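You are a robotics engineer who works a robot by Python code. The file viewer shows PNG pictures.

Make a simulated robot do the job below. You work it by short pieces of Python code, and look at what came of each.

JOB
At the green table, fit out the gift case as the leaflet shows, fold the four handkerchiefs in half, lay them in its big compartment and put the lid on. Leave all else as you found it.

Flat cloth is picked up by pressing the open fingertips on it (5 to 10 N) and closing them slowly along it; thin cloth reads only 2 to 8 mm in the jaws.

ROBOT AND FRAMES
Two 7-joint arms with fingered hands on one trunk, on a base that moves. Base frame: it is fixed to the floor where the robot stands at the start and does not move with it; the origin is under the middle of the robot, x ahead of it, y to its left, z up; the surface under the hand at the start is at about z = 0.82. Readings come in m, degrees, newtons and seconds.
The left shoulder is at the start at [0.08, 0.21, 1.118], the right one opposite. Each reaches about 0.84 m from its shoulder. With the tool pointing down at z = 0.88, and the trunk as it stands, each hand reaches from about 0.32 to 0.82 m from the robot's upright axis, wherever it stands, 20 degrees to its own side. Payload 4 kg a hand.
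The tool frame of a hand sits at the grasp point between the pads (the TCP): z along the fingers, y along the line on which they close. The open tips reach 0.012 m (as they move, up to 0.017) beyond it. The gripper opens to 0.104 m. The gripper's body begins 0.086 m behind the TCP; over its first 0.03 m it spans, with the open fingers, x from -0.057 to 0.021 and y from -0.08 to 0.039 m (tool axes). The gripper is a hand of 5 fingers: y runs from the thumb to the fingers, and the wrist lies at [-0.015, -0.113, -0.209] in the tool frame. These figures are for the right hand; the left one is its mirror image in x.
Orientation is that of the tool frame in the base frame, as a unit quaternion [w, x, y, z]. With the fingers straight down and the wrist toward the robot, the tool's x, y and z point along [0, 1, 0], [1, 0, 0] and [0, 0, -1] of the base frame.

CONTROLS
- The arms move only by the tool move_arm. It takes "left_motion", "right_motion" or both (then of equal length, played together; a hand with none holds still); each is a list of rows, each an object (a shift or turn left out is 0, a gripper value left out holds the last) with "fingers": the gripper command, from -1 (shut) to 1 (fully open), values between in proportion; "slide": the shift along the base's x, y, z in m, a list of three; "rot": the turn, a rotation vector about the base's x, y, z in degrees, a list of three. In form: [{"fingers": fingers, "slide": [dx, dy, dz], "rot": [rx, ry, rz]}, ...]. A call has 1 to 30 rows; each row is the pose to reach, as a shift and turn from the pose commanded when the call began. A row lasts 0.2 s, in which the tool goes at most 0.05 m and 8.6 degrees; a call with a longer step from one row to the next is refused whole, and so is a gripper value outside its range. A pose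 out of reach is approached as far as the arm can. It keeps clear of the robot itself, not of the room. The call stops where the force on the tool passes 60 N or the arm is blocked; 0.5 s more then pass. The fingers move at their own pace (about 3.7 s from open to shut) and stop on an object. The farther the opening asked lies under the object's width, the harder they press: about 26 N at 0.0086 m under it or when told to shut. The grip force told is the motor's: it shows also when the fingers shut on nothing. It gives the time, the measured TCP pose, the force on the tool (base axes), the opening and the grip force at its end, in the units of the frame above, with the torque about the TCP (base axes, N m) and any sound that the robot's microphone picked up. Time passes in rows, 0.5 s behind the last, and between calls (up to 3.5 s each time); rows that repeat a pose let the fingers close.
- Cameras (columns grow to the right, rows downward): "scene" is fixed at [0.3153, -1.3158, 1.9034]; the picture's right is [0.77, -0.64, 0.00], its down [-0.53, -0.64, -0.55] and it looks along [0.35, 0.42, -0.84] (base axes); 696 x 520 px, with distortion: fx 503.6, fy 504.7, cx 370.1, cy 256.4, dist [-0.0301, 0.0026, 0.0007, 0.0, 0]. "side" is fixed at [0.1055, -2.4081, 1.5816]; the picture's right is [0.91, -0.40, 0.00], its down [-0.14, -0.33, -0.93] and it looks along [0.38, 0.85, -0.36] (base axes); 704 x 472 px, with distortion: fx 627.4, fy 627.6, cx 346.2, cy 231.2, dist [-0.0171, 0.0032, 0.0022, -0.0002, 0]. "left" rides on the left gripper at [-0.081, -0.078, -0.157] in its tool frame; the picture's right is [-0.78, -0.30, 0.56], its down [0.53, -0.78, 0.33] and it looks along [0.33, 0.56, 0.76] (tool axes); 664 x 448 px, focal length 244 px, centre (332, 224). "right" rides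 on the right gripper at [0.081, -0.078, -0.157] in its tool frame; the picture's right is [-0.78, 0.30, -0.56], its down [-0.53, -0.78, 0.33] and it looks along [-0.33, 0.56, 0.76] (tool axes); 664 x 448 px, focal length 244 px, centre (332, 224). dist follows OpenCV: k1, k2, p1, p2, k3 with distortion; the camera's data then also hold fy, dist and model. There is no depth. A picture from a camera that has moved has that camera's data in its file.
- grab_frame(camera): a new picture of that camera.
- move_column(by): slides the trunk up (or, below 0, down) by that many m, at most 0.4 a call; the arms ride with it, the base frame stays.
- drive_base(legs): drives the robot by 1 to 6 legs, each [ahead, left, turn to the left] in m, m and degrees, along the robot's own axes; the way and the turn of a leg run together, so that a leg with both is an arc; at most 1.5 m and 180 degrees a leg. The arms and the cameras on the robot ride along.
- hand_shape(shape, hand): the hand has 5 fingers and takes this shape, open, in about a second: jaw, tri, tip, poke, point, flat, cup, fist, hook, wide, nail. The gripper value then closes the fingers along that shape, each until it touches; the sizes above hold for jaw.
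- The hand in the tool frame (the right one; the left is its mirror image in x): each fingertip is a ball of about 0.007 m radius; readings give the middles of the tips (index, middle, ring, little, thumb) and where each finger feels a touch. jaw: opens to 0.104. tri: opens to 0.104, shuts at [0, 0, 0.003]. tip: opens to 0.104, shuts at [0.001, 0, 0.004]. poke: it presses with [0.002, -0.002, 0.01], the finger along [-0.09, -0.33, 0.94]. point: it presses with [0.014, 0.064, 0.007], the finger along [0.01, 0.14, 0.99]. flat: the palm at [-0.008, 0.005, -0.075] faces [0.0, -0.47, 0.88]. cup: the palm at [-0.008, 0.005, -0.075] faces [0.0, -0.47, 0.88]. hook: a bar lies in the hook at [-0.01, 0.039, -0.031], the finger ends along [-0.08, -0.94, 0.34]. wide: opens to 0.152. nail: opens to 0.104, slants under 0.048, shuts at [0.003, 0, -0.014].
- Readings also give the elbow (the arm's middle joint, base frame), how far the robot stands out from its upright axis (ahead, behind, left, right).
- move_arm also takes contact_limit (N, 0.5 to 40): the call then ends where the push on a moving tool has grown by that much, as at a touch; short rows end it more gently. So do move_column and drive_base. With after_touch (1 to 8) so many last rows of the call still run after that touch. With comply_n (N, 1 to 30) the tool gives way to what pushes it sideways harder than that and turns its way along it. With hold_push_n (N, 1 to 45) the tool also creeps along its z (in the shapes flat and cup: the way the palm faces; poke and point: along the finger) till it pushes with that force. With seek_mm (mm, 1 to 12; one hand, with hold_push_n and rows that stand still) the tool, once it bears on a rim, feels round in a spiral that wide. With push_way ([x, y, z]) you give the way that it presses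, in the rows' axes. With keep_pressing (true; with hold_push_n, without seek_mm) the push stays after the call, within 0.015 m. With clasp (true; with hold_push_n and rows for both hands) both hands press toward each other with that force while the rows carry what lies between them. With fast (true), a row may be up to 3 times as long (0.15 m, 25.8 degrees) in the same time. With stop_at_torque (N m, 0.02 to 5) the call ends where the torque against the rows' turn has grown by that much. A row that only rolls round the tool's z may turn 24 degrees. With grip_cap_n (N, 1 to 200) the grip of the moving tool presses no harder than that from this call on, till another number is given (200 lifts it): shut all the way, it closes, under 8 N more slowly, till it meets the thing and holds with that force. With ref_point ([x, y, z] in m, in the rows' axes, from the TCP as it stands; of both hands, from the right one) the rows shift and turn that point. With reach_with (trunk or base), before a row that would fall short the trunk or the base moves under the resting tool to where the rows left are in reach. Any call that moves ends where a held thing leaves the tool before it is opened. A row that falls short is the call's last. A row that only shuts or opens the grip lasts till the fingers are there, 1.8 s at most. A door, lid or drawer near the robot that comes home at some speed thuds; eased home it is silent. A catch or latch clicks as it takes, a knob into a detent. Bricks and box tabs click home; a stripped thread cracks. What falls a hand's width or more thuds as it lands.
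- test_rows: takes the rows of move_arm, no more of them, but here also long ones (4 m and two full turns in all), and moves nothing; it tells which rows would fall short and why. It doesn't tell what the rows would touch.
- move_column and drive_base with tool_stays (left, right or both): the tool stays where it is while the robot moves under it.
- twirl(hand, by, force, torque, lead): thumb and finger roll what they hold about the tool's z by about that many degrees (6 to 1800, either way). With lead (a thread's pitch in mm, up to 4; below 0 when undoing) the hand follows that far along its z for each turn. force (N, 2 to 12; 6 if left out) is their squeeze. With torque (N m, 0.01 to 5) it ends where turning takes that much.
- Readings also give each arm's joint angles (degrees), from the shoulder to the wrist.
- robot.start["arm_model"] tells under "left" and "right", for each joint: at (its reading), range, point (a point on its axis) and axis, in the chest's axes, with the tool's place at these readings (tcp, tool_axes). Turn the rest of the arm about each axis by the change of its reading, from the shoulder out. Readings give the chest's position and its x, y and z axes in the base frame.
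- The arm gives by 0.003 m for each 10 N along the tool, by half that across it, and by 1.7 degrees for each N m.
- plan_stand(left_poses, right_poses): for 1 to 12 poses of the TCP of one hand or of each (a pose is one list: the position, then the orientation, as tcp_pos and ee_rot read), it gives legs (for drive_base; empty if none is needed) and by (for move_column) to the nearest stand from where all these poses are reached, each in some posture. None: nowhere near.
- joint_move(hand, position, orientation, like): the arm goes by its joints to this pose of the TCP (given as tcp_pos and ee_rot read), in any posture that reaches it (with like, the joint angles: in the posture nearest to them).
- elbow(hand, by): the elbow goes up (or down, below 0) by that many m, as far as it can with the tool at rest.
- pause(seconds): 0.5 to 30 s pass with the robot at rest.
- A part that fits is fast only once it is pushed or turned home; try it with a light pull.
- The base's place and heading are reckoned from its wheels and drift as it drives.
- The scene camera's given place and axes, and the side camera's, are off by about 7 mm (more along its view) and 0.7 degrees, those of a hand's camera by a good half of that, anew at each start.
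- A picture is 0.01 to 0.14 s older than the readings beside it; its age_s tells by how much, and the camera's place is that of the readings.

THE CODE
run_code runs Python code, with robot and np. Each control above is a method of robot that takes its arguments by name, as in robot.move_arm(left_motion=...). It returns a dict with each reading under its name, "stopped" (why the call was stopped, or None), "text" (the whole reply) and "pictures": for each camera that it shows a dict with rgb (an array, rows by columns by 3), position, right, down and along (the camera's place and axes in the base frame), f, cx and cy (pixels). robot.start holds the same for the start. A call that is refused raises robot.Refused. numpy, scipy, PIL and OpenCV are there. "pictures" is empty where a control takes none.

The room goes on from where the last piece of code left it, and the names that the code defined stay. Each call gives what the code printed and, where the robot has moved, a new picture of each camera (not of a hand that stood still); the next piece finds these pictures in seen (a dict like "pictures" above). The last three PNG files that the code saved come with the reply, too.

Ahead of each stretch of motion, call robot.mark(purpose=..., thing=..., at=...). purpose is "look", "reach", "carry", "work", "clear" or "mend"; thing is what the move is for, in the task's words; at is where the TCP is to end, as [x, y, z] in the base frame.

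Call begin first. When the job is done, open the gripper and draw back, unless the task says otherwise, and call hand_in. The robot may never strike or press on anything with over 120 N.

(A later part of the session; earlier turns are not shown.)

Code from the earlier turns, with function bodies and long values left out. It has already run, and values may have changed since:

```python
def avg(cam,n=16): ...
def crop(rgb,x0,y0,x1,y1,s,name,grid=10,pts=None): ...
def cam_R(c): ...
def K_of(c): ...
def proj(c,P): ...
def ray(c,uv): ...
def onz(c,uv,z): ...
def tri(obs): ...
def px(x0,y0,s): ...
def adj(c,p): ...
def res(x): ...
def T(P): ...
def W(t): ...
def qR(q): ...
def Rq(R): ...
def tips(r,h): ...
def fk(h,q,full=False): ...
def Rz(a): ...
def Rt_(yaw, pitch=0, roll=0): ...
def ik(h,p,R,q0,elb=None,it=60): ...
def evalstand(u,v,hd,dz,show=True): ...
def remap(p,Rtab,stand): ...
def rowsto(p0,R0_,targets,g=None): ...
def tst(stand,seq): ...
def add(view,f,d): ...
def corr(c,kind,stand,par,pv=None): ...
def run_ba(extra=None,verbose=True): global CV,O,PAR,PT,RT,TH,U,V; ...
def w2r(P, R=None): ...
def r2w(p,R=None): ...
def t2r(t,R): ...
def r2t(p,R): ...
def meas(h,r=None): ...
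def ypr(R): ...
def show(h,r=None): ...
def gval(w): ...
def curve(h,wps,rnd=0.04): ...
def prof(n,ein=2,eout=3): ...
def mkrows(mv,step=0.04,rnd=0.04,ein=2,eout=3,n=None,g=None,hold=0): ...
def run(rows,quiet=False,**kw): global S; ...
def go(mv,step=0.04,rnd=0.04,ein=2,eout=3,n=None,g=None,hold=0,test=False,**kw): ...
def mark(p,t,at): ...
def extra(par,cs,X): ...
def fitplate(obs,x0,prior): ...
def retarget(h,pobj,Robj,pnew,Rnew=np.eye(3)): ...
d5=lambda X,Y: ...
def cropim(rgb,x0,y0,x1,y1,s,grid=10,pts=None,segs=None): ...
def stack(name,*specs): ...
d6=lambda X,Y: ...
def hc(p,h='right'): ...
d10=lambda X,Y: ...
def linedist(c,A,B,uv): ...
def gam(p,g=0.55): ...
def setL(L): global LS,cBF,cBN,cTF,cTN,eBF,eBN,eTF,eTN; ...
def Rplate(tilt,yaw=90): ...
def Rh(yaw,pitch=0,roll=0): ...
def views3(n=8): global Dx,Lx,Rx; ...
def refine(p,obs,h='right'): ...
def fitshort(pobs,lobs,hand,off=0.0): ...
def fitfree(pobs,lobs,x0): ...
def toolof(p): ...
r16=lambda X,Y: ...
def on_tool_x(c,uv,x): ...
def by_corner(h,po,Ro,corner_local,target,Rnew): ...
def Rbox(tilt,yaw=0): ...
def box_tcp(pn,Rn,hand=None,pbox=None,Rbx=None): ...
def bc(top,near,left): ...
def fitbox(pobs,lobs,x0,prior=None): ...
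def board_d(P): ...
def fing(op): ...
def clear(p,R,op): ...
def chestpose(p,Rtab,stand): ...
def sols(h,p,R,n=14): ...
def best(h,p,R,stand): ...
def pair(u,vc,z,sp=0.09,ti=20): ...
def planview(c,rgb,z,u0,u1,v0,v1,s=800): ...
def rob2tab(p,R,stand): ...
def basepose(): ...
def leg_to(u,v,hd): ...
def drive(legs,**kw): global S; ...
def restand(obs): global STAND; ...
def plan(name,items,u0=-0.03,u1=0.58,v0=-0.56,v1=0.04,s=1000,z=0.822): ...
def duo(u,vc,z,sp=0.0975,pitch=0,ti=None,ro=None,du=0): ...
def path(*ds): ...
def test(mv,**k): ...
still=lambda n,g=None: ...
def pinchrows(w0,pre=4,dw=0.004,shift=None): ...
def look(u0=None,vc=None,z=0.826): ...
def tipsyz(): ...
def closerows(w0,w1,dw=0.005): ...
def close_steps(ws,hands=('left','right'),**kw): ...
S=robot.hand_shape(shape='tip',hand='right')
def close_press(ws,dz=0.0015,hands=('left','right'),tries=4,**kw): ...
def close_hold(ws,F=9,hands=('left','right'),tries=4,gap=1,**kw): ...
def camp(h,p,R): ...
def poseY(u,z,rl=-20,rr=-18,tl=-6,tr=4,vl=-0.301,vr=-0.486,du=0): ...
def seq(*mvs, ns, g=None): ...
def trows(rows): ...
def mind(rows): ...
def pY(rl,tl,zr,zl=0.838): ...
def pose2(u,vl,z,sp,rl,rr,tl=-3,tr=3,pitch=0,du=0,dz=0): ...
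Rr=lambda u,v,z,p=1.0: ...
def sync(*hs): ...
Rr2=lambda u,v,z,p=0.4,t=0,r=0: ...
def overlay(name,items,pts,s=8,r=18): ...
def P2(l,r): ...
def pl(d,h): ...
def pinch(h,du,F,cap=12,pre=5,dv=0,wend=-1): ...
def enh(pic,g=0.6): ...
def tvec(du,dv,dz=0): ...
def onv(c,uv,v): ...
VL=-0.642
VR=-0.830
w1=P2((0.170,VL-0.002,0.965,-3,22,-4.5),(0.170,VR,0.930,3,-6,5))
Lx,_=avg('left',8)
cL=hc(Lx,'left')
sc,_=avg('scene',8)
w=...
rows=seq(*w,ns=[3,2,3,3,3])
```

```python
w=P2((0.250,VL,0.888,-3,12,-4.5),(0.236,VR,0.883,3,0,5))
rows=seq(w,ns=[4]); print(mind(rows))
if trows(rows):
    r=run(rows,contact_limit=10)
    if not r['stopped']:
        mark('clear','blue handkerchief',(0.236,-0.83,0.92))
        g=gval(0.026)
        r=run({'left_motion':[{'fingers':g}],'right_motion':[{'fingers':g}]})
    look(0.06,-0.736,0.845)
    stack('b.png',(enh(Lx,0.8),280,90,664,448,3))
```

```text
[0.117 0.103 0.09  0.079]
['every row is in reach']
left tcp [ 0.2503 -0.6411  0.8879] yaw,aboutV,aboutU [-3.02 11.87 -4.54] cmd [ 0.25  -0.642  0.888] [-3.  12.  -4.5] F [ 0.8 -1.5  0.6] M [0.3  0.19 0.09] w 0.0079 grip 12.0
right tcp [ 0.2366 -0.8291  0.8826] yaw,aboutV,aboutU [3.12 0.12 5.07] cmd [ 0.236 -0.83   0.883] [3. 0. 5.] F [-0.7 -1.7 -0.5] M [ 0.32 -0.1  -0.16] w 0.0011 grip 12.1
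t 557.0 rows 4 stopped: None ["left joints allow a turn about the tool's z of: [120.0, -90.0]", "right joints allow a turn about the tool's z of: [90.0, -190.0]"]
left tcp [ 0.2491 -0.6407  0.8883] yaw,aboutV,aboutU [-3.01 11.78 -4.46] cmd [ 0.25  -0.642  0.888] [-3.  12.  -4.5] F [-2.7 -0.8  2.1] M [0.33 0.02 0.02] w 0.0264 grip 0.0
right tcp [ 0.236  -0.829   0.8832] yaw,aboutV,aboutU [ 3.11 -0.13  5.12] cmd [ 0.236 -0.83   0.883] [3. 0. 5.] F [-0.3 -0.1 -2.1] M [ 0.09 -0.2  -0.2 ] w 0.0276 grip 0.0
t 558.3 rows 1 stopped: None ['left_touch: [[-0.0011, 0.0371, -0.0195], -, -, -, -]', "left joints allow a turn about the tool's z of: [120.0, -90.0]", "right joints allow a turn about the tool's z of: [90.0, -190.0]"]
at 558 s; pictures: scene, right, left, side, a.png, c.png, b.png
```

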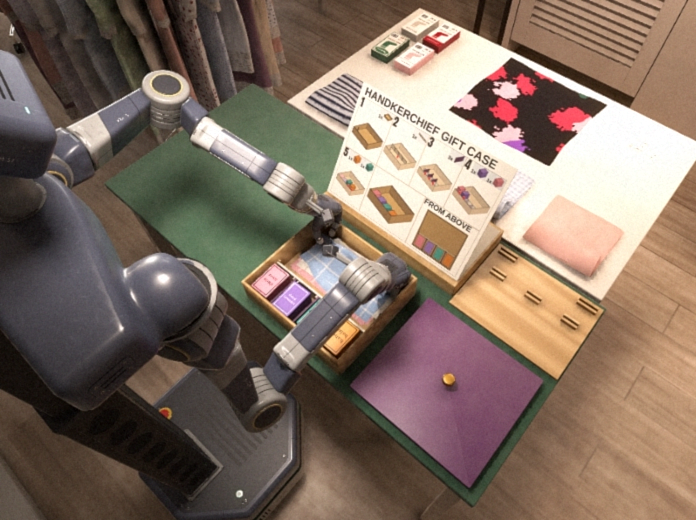

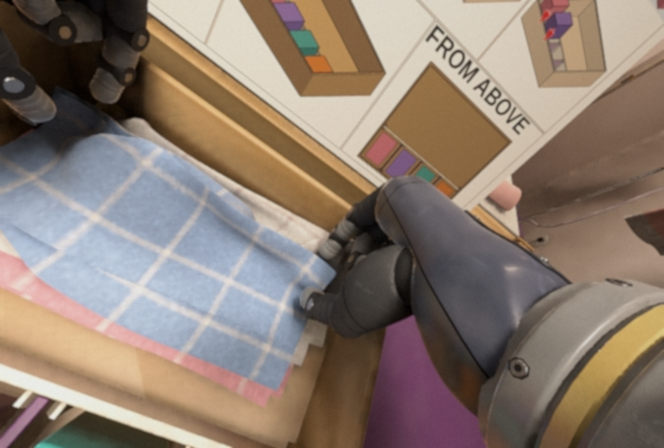

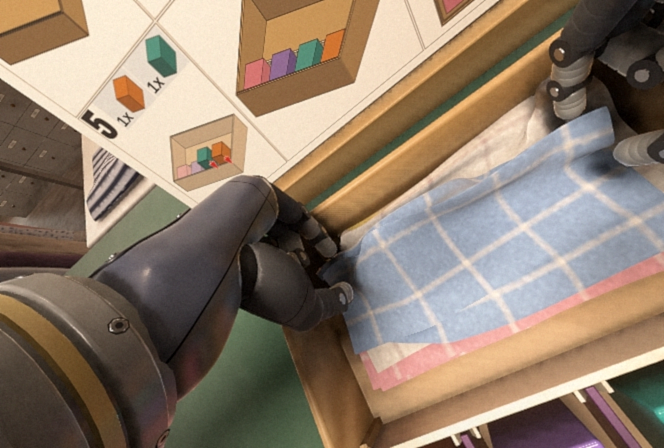

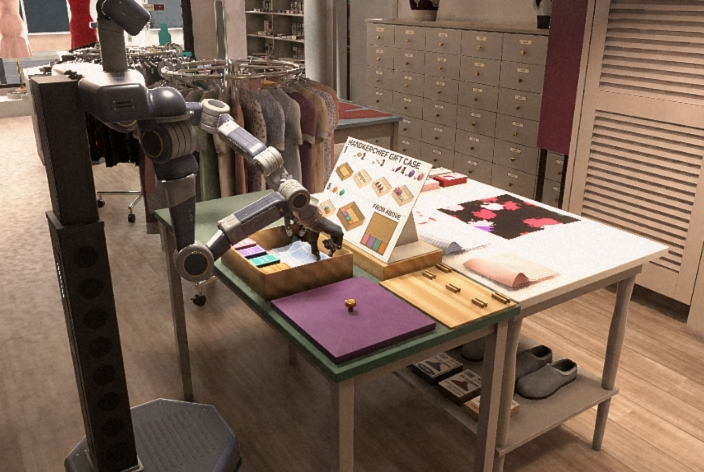

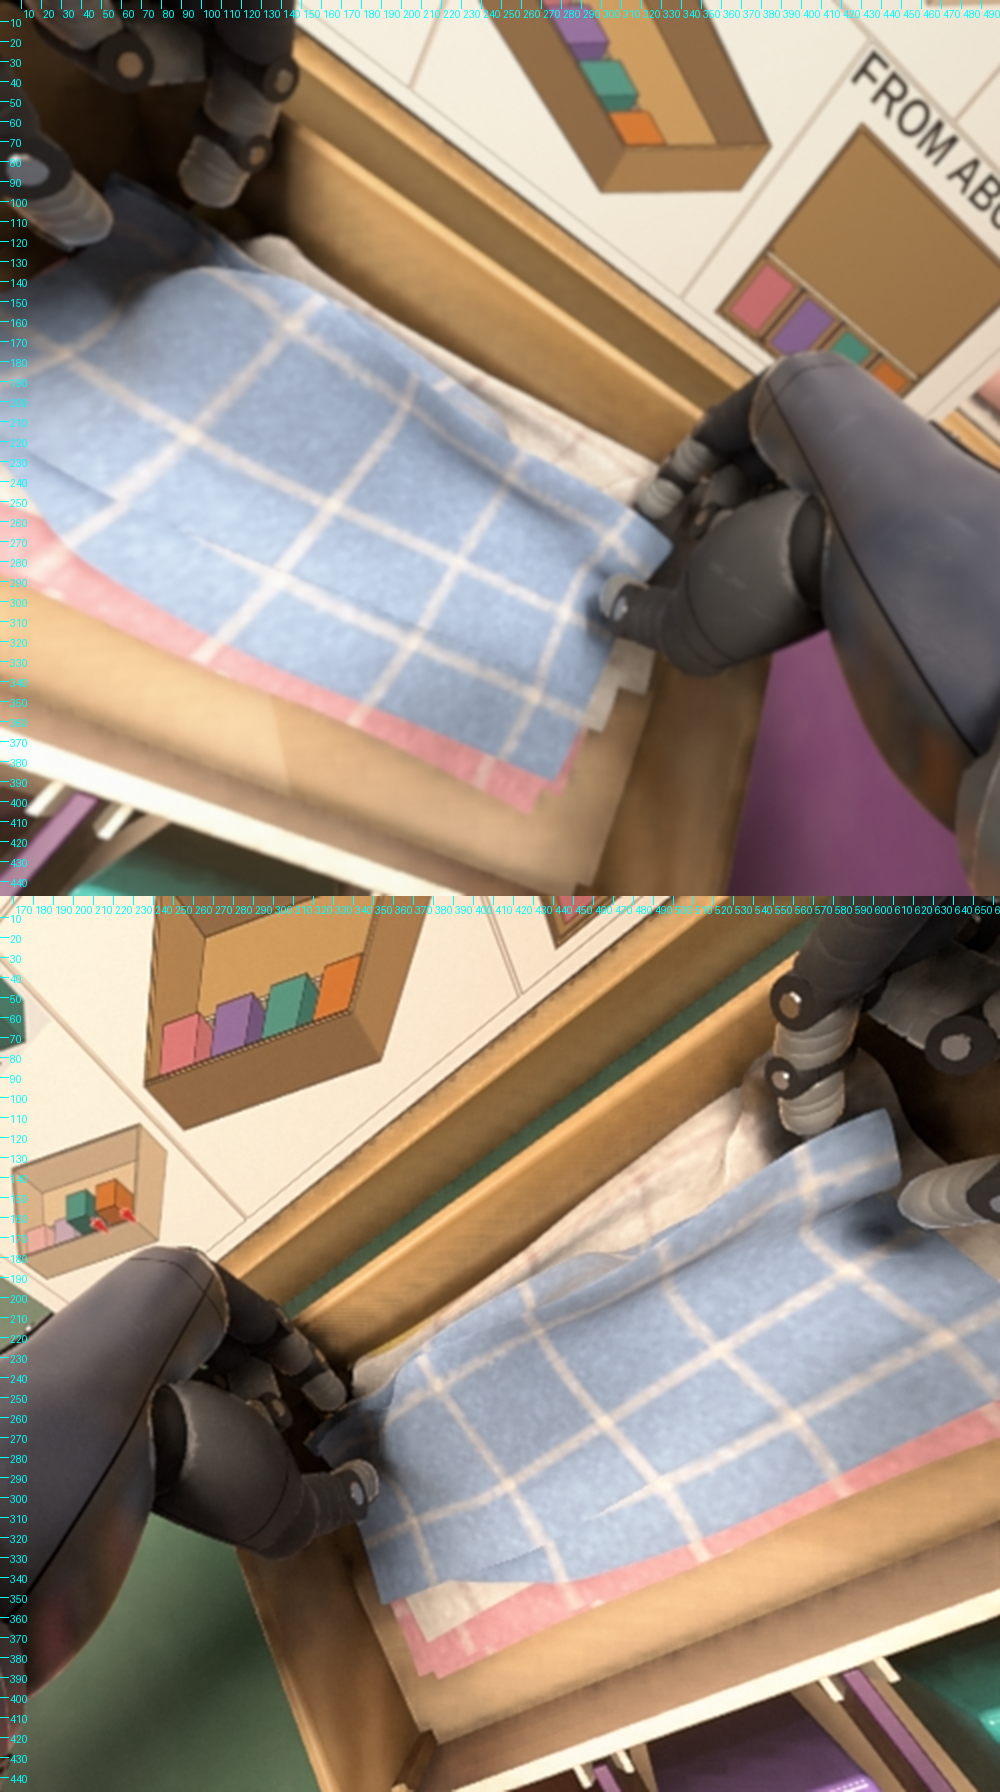

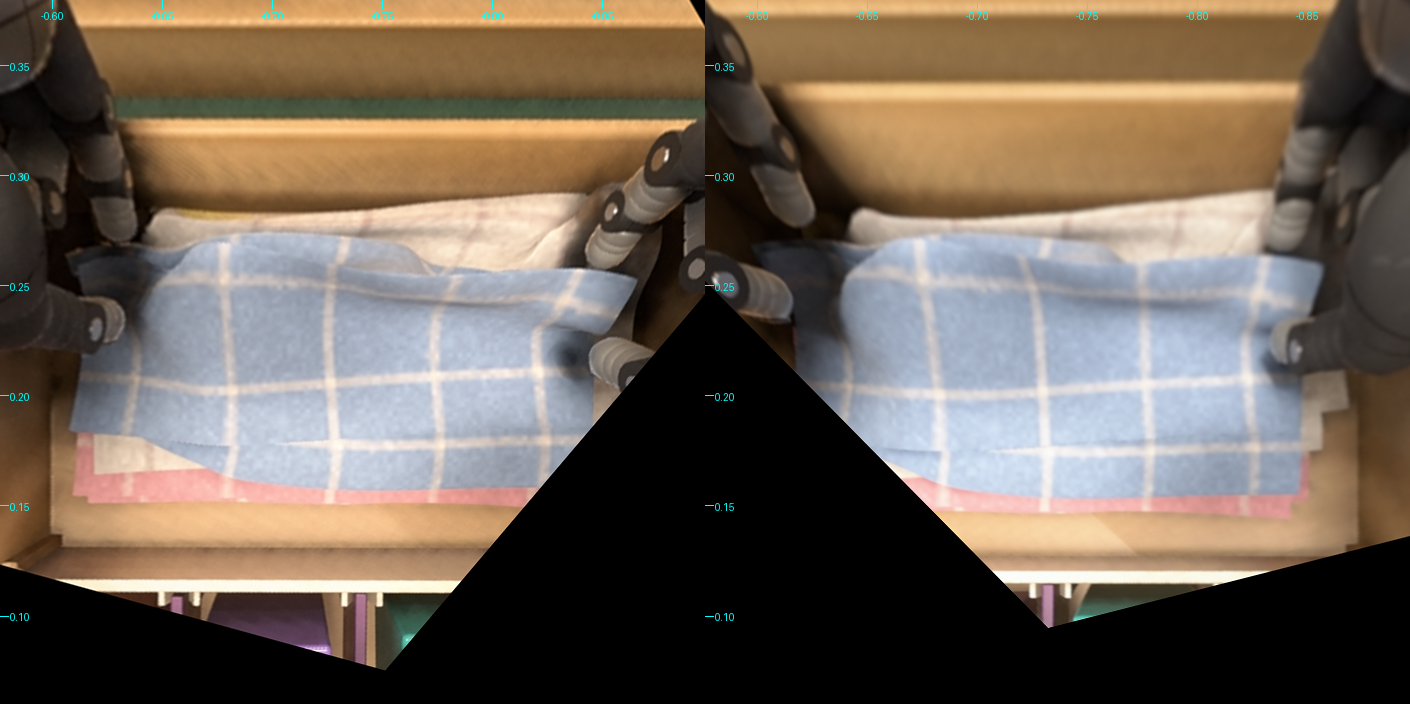

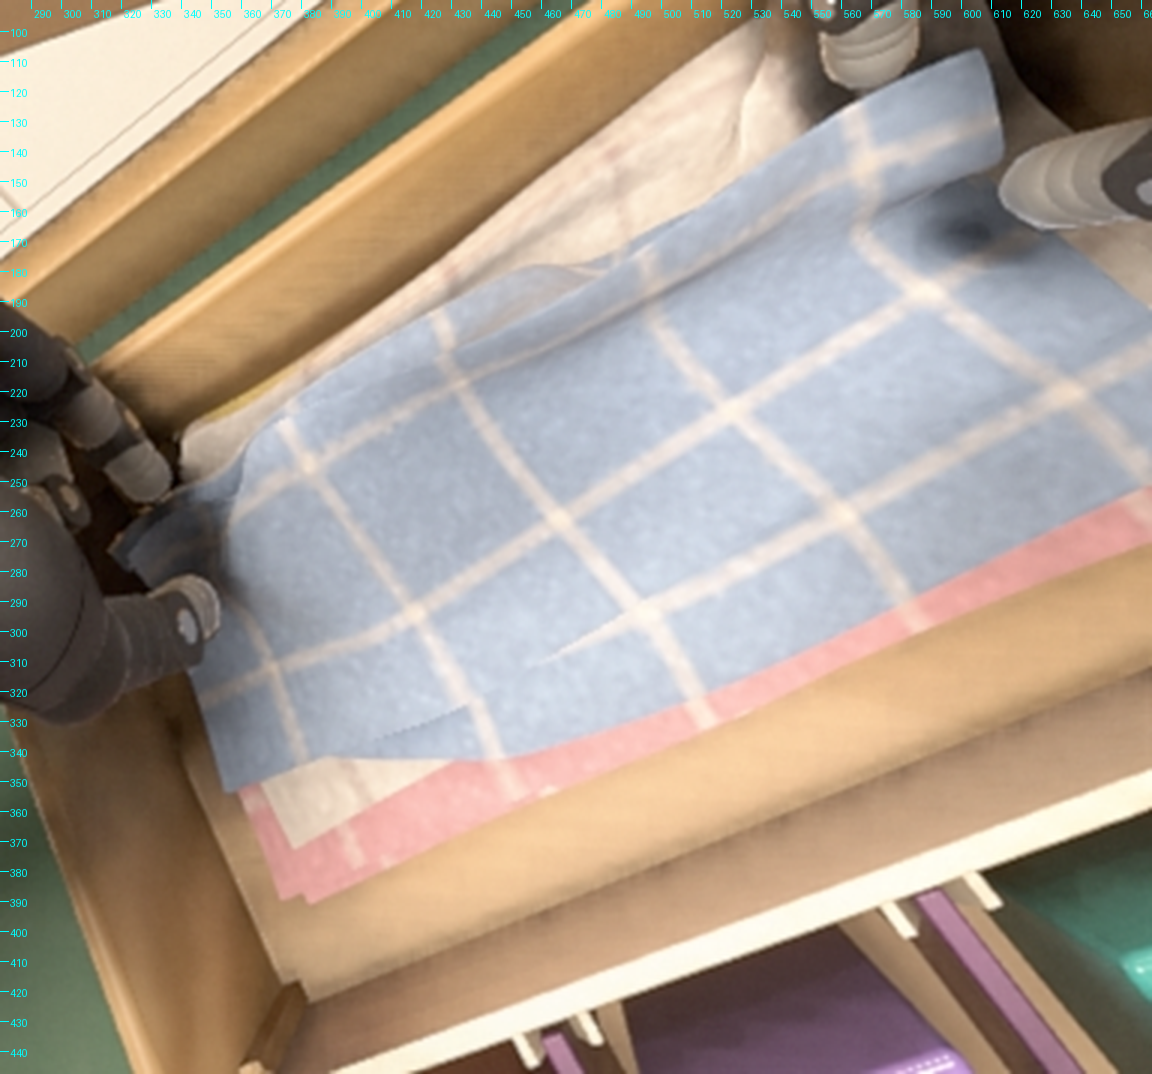

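```python
Lz,_=avg('left',16); Rz_,_=avg('right',16)
def stretch(pic,x0,y0,x1,y1):
    q=dict(pic); a=pic['rgb'].astype(float); c=a[y0:y1,x0:x1]; lo,hi=np.percentile(c,1,axis=(0,1)),np.percentile(c,99.5,axis=(0,1)); q['rgb']=np.clip((a-lo)/(hi-lo)*255,0,255).astype(np.uint8); return q
stack('a.png',(stretch(Lz,360,300,490,360),345,285,500,365,9))
stack('b.png',(stretch(Rz_,0,215,90,310),0,200,110,320,9))
cR,cL=hc(Rz_),hc(Lz,'left')
for nm,a,b in [('s25 l1',(32,178),(369,311)),('s25 l2',(95,216),(417,293)),('s25 l3',(164,250),(464,263)),('s25 l4',(229,281),(521,225)),('s75 l2',(146,163),(380,243)),('b225 l3',(138,289),(493,294)),('edge l2',(31,272),(443,342))]:
    P,e=tri([(cR,a),(cL,b)]); print(nm,T(P).round(4),np.round(e,1).tolist())
```

```text
s25 l1 [ 0.2092 -0.6305  0.8263] [[2.4, -0.2], [-0.1, 1.2]]
s25 l2 [ 0.2031 -0.6802  0.8405] [[1.4, -0.3], [-0.0, 0.9]]
s25 l3 [ 0.2063 -0.7252  0.8337] [[1.0, -0.3], [-0.0, 0.8]]
s25 l4 [ 0.2107 -0.7776  0.8274] [[1.1, -0.5], [-0.1, 1.2]]
s75 l2 [ 0.2547 -0.6756  0.8441] [[2.0, -0.4], [-0.0, 1.5]]
b225 l3 [ 0.1765 -0.7291  0.8311] [[1.0, -0.4], [0.0, 0.8]]
edge l2 [ 0.1605 -0.6752  0.8255] [[1.9, -0.5], [0.1, 1.1]]
at 558 s; pictures: a.png, b.png
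```

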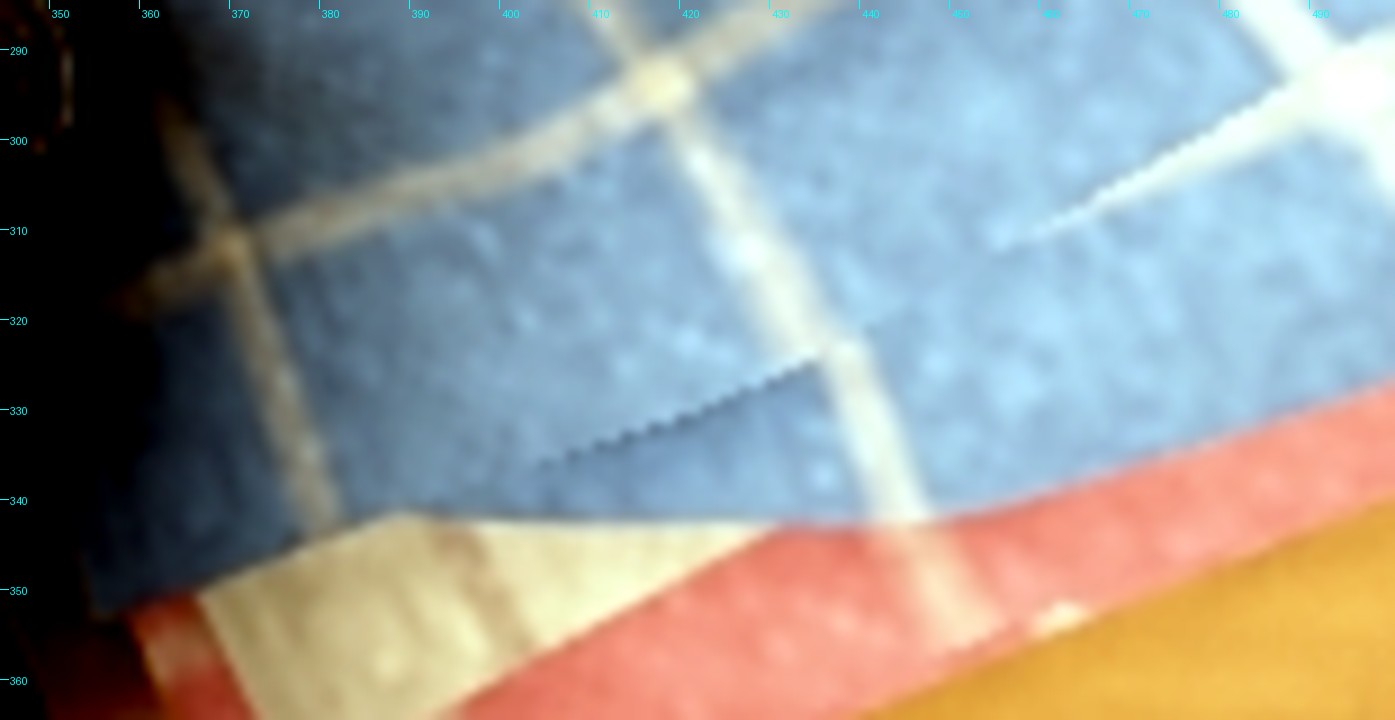

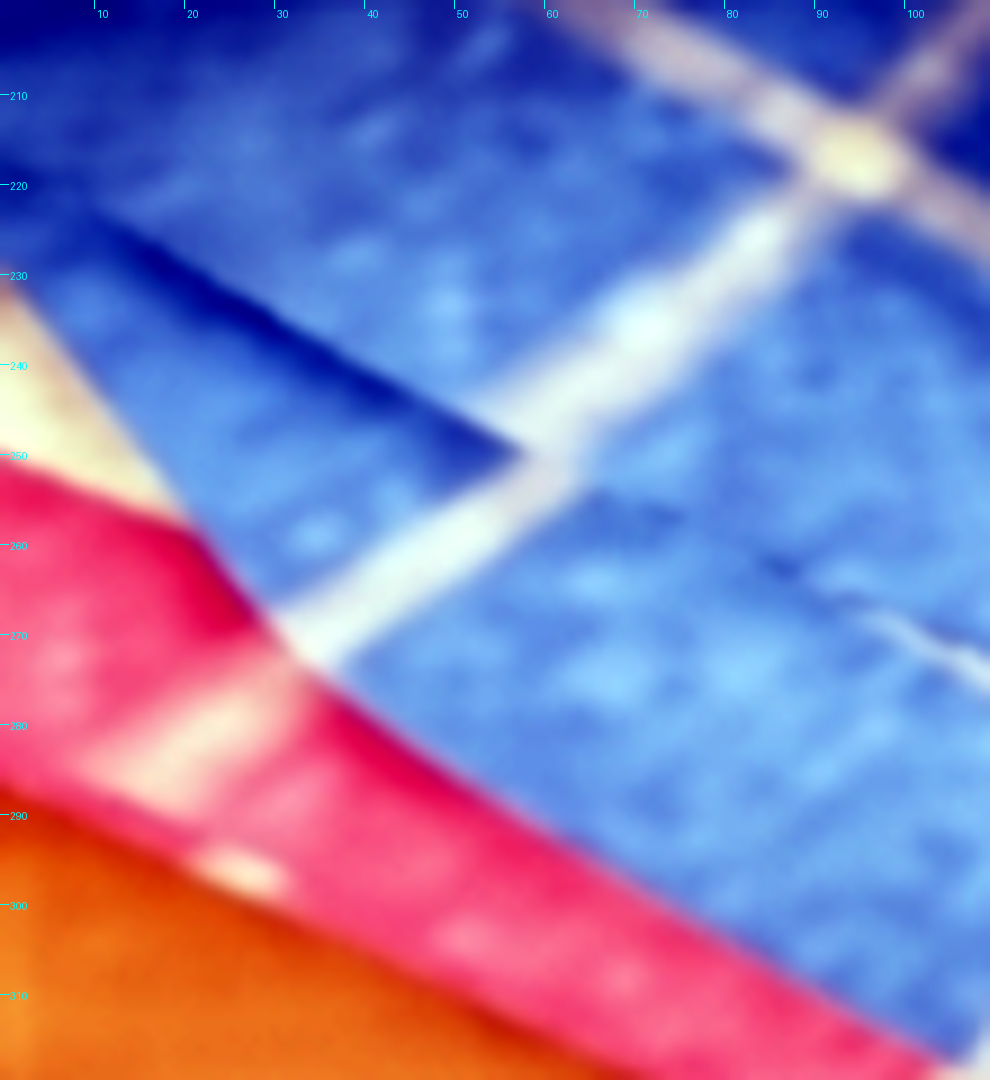

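```python
mark('reach','blue handkerchief, top layer',(0.219,-0.812,0.857))
rows=seq(P2((0.243,-0.642,0.915,-3,11,-4.5),(0.235,-0.828,0.903,3,-3,4)),
         P2((0.235,-0.636,0.955,-3,6,-4),(0.222,-0.820,0.900,3,-11,0)),
         P2((0.228,-0.628,0.990,-3,0,-4),(0.219,-0.812,0.860,3,-18,-4)),ns=[2,2,4])
print(mind(rows))
if trows(rows):
    r=run(rows)
    b=S['right_contact_force'][2]
    F=max(2.5,b+3.5); print(b,F)
    mark('work','blue handkerchief, top layer',(0.197,-0.812,0.852))
    r=run({'right_motion':[{'slide':[0,0,0]}]*8},hold_push_n=F,push_way=[0,0,-1]); sync('right')
    look(0.06,-0.736,0.845)
```

```text
[0.079 0.079 0.092 0.112 0.128 0.146 0.164 0.184]
['every row is in reach']
left tcp [ 0.2281 -0.627   0.9896] yaw,aboutV,aboutU [-2.83  0.13 -3.97] cmd [ 0.228 -0.628  0.99 ] [-3.  0. -4.] F [-0.2 -1.9  0.8] M [ 0.31 -0.19  0.13] w 0.0271 grip 0.0
right tcp [ 0.2191 -0.8111  0.8598] yaw,aboutV,aboutU [  2.95 -17.98  -4.26] cmd [ 0.219 -0.812  0.86 ] [  3. -18.  -4.] F [-0.  -0.2  0.8] M [-0.03  0.04 -0.16] w 0.0274 grip 0.0
t 560.6 rows 8 stopped: None ["left joints allow a turn about the tool's z of: [50.0, -120.0]", "right joints allow a turn about the tool's z of: [50.0, -270.0]"]
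0.8 4.3
right tcp [ 0.2191 -0.8107  0.851 ] yaw,aboutV,aboutU [  2.93 -17.91  -4.17] cmd [ 0.2191 -0.8107  0.851 ] [  2.93 -17.91  -4.17] F [-0.7 -1.   3.7] M [-0.05  0.16  0.06] w 0.0274 grip 0.0
t 562.6 rows 8 stopped: None ["right joints allow a turn about the tool's z of: [50.0, -270.0]"]
at 563 s; pictures: scene, right, left, side, a.png, c.png
```

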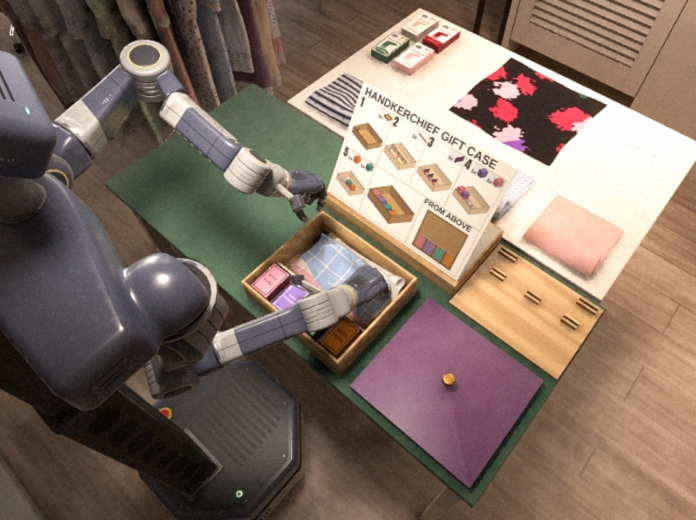

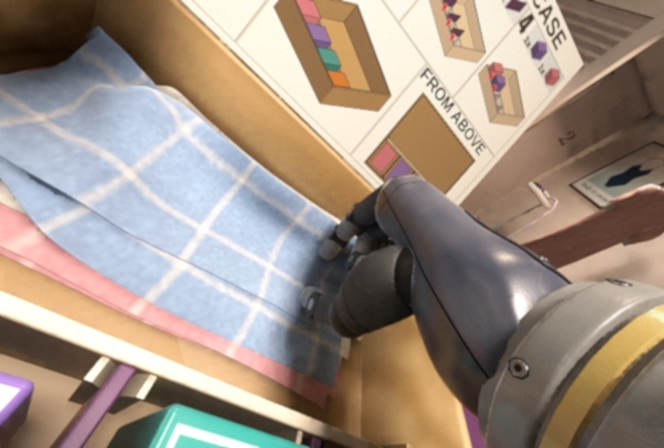

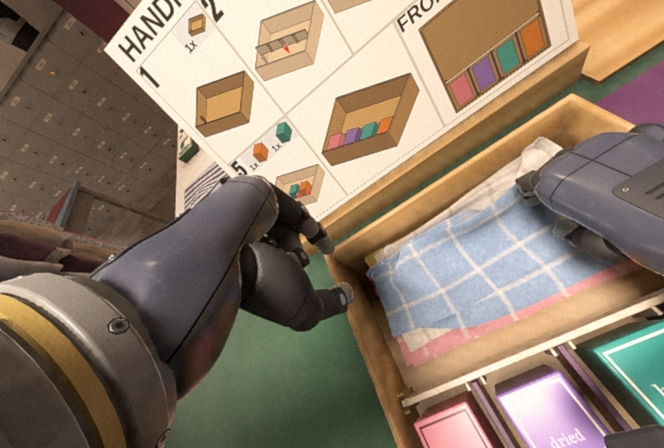

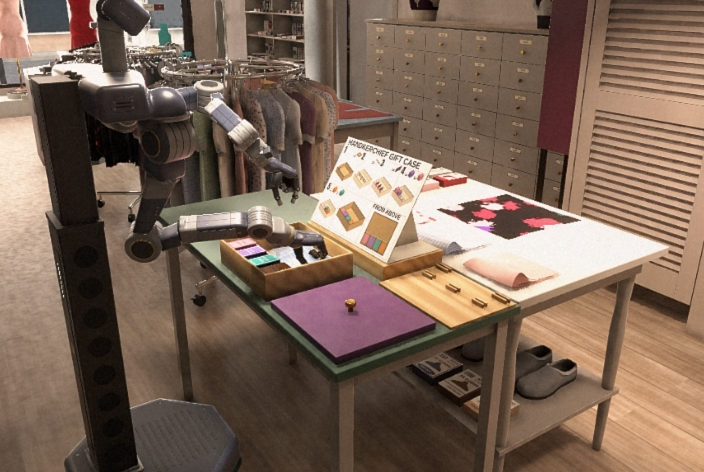

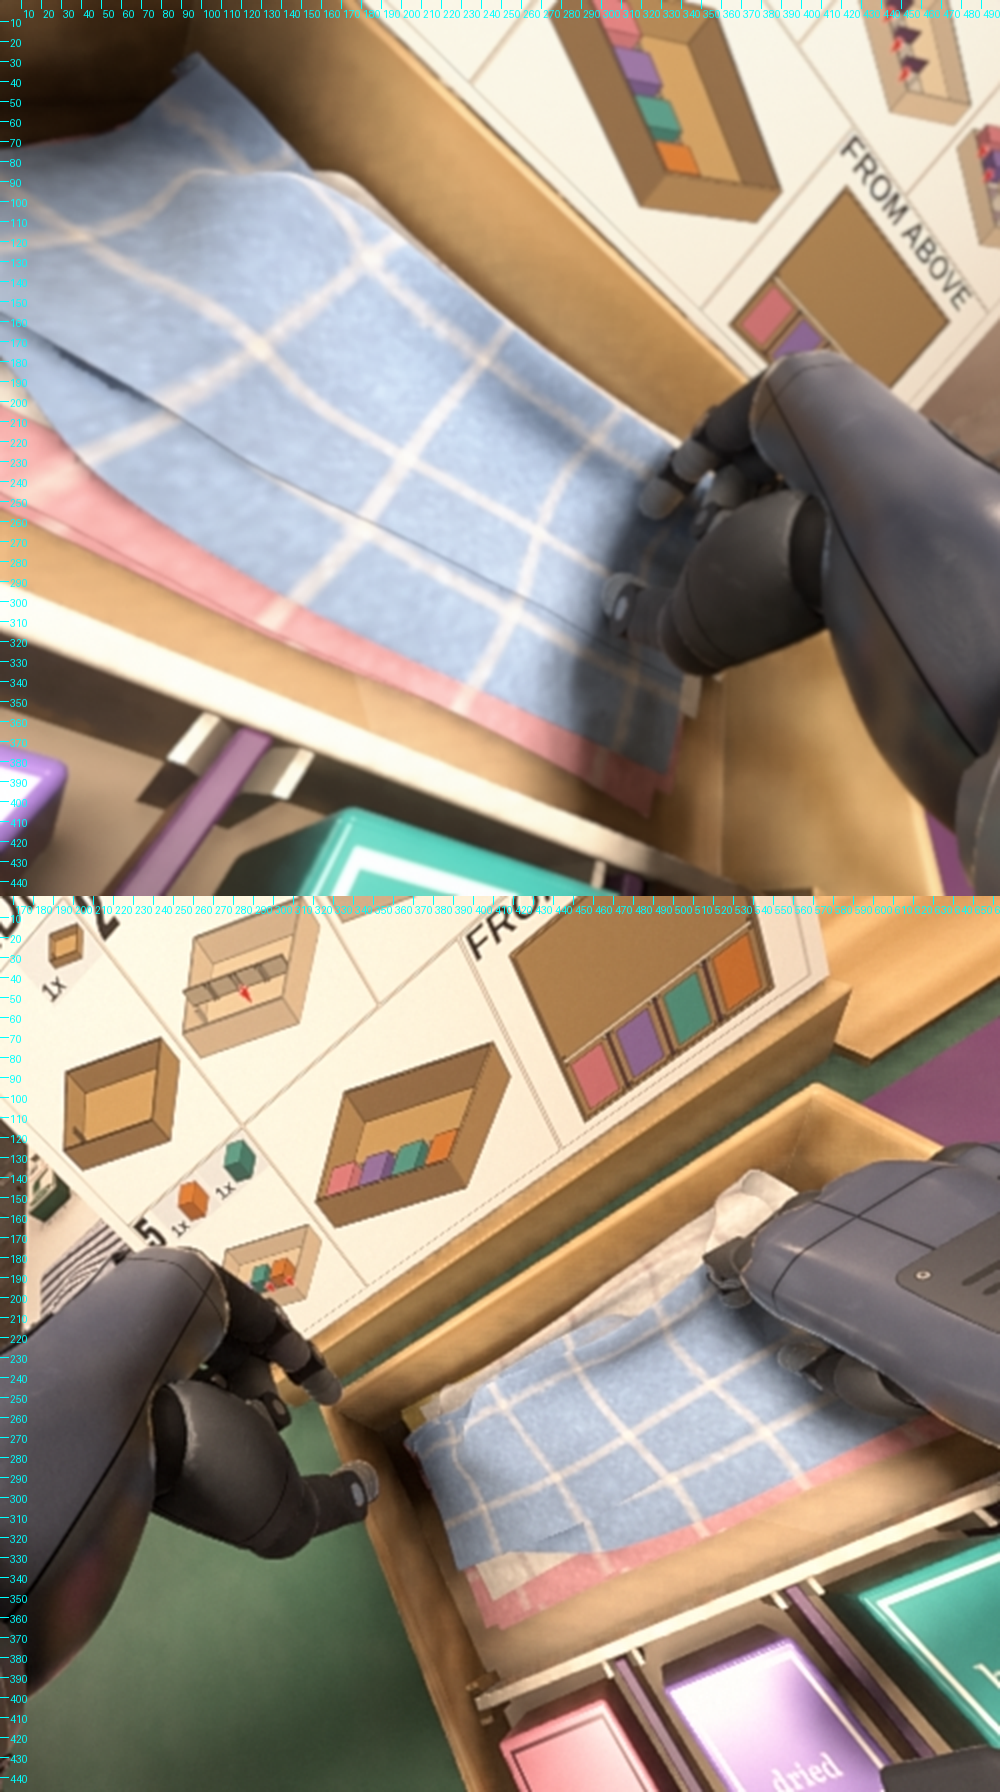

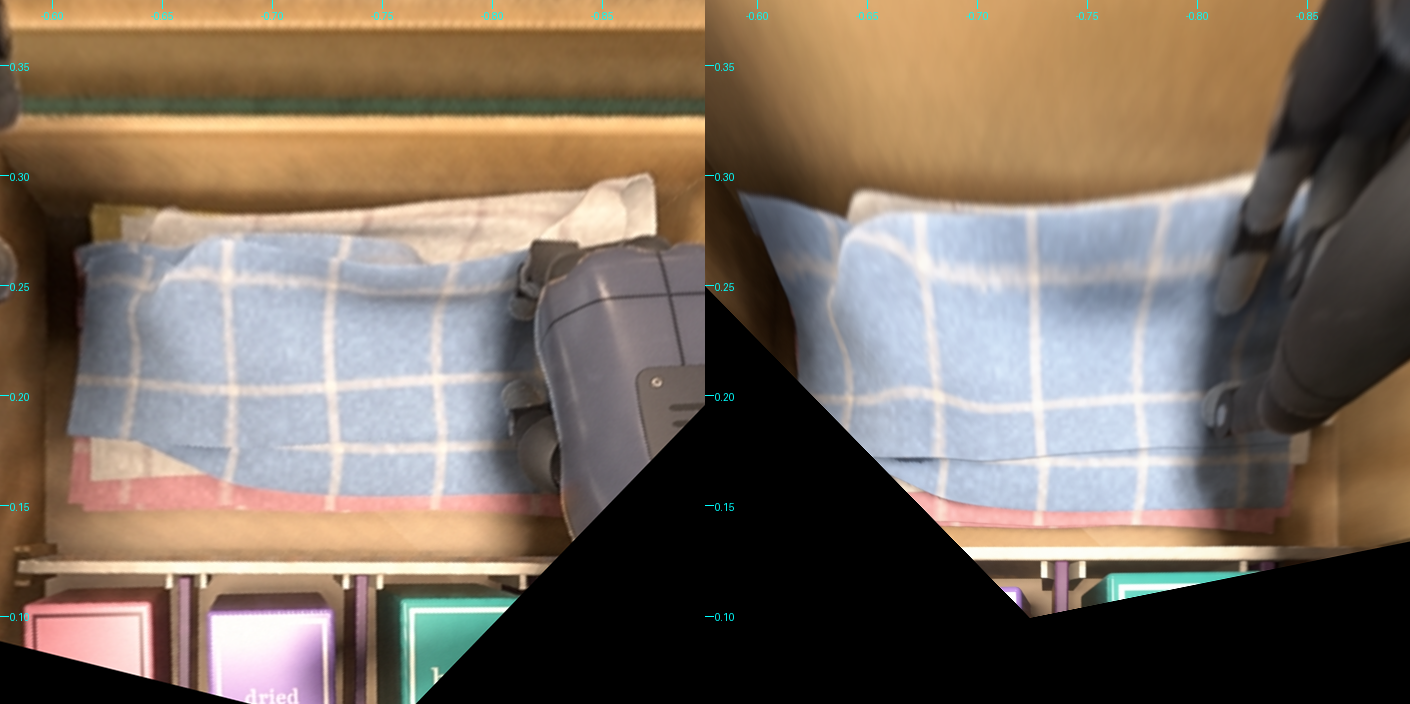

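```python
d=tvec(-0.024,0.0)
r=run({'right_motion':[{'slide':list(map(float,d*k))} for k in (0.1,0.3,0.55,0.8,0.95,1.0)]},hold_push_n=4.3,push_way=[0,0,-1]); sync('right')
look(0.06,-0.736,0.845)
```

```text
right tcp [ 0.1952 -0.8103  0.8493] yaw,aboutV,aboutU [  2.86 -17.98  -4.24] cmd [ 0.1952 -0.8103  0.8493] [  2.86 -17.98  -4.24] F [2.8 0.6 3.1] M [-0.09 -0.07 -0.36] w 0.0267 grip 0.1
t 564.3 rows 6 stopped: None ["right joints allow a turn about the tool's z of: [50.0, -280.0]"]
at 564 s; pictures: scene, right, side, a.png, c.png
```

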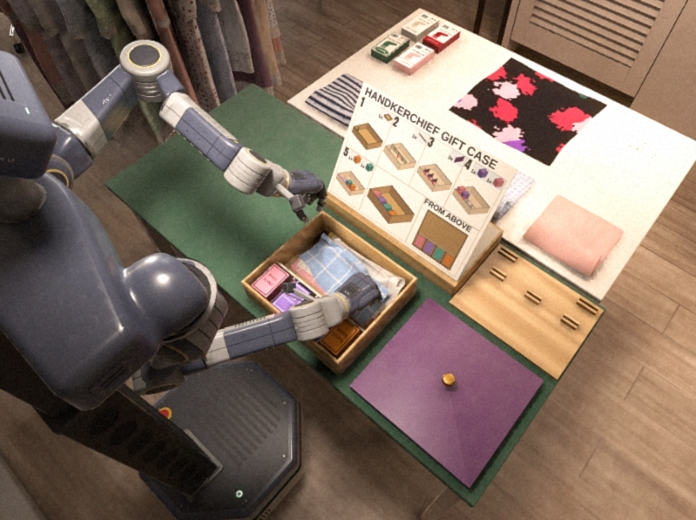

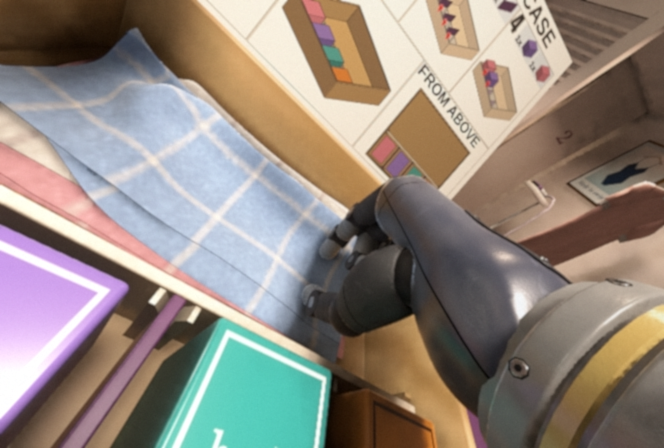

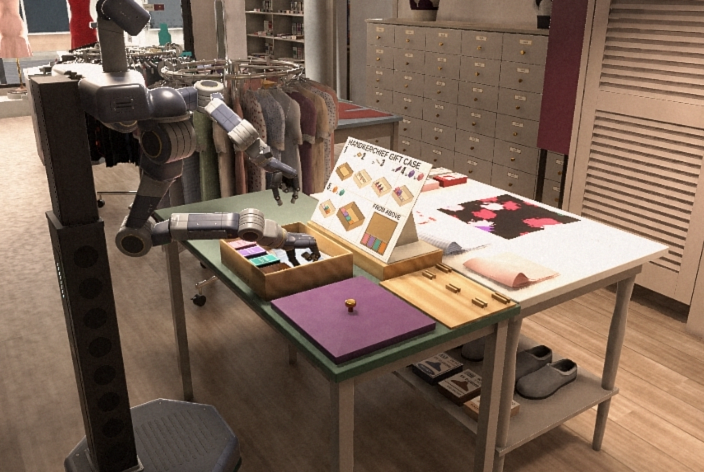

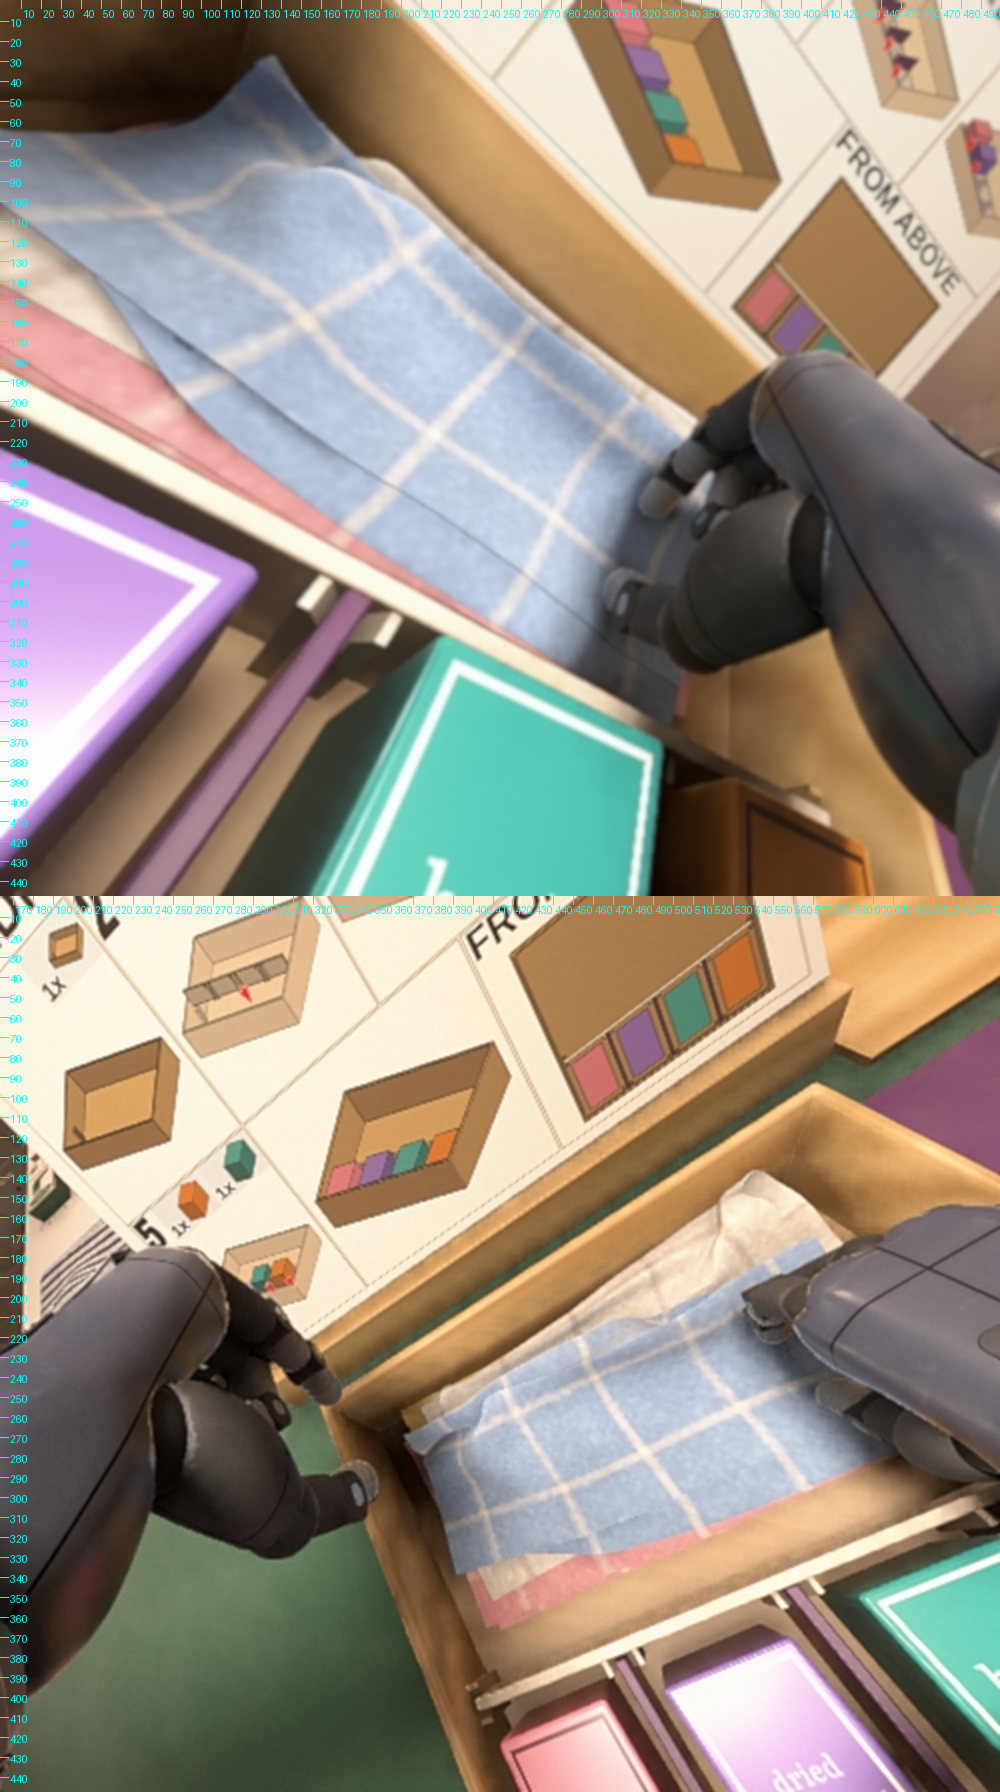

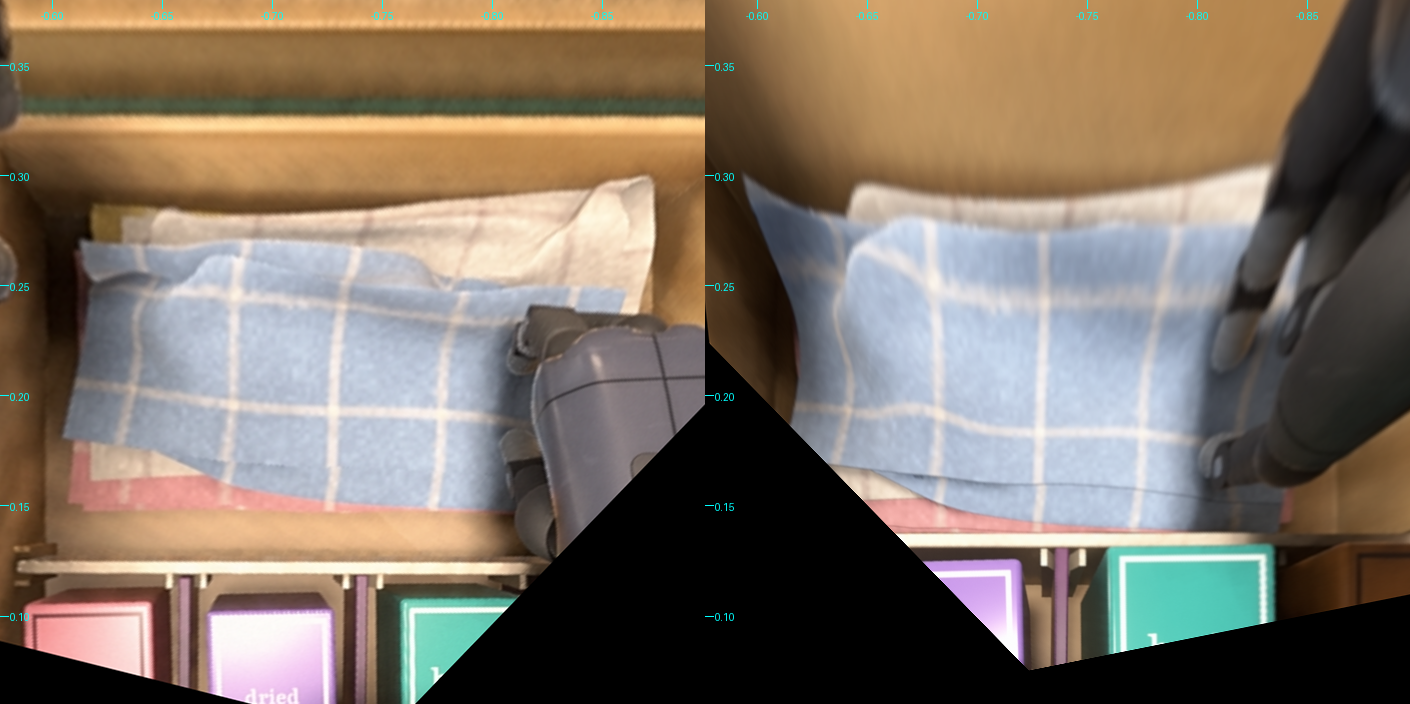

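```python
mark('reach','blue handkerchief, left corner',(0.200,-0.648,0.85))
rows=seq(P2((0.222,-0.629,0.985,-3,1,-4),(0.197,-0.811,0.895,3,-17,-3)),
         P2((0.215,-0.632,0.965,-3,3,-3),(0.197,-0.830,0.955,3,-12,1)),
         P2((0.205,-0.645,0.915,-3,4,1),(0.195,-0.865,0.995,3,-8,4)),
         P2((0.200,-0.648,0.856,-3,4,4),(0.193,-0.880,1.000,3,-6,4)),ns=[2,2,2,4],g={'left':-1})
print(mind(rows))
if trows(rows):
    r=run(rows); tipsyz()
    print(T(r2w(S['right_elbow'])),T(r2w(S['left_elbow'])))
    look(0.06,-0.736,0.845)
    sc,_=avg('scene',6); stack('b.png',(sc,280,220,420,340,9))
```

```text
[0.176 0.152 0.114 0.089 0.084 0.111 0.122 0.136 0.15  0.165]
['every row is in reach']
left tcp [ 0.1997 -0.6477  0.8559] yaw,aboutV,aboutU [-2.93  4.11  3.7 ] cmd [ 0.2   -0.648  0.856] [-3.  4.  4.] F [-0.4 -1.8  1.2] M [ 0.29 -0.08  0.01] w 0.0 grip 2.8
right tcp [ 0.1928 -0.8819  0.9981] yaw,aboutV,aboutU [ 2.98 -5.99  4.27] cmd [ 0.193 -0.88   1.   ] [ 3. -6.  4.] F [ 1.4  0.4 -0.2] M [ 0.04  0.25 -0.31] w 0.0286 grip 0.0
t 566.8 rows 10 stopped: None ["left joints allow a turn about the tool's z of: [50.0, -100.0]", "right joints allow a turn about the tool's z of: [60.0, -200.0]"]
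L [[-0.0018, 0.0025, 0.004], [0.0095, -0.0041, -0.0528], [0.0, -0.0079, 0.0031]] R [[0.0, 0.0196, 0.004], [-0.008, -0.0046, -0.0474], [0.0003, -0.0205, 0.0037]]
[-0.1404 -0.8757  0.971 ] [ 0.1307 -0.3683  1.198 ]
at 567 s; pictures: scene, right, left, side, a.png, c.png, b.png
```

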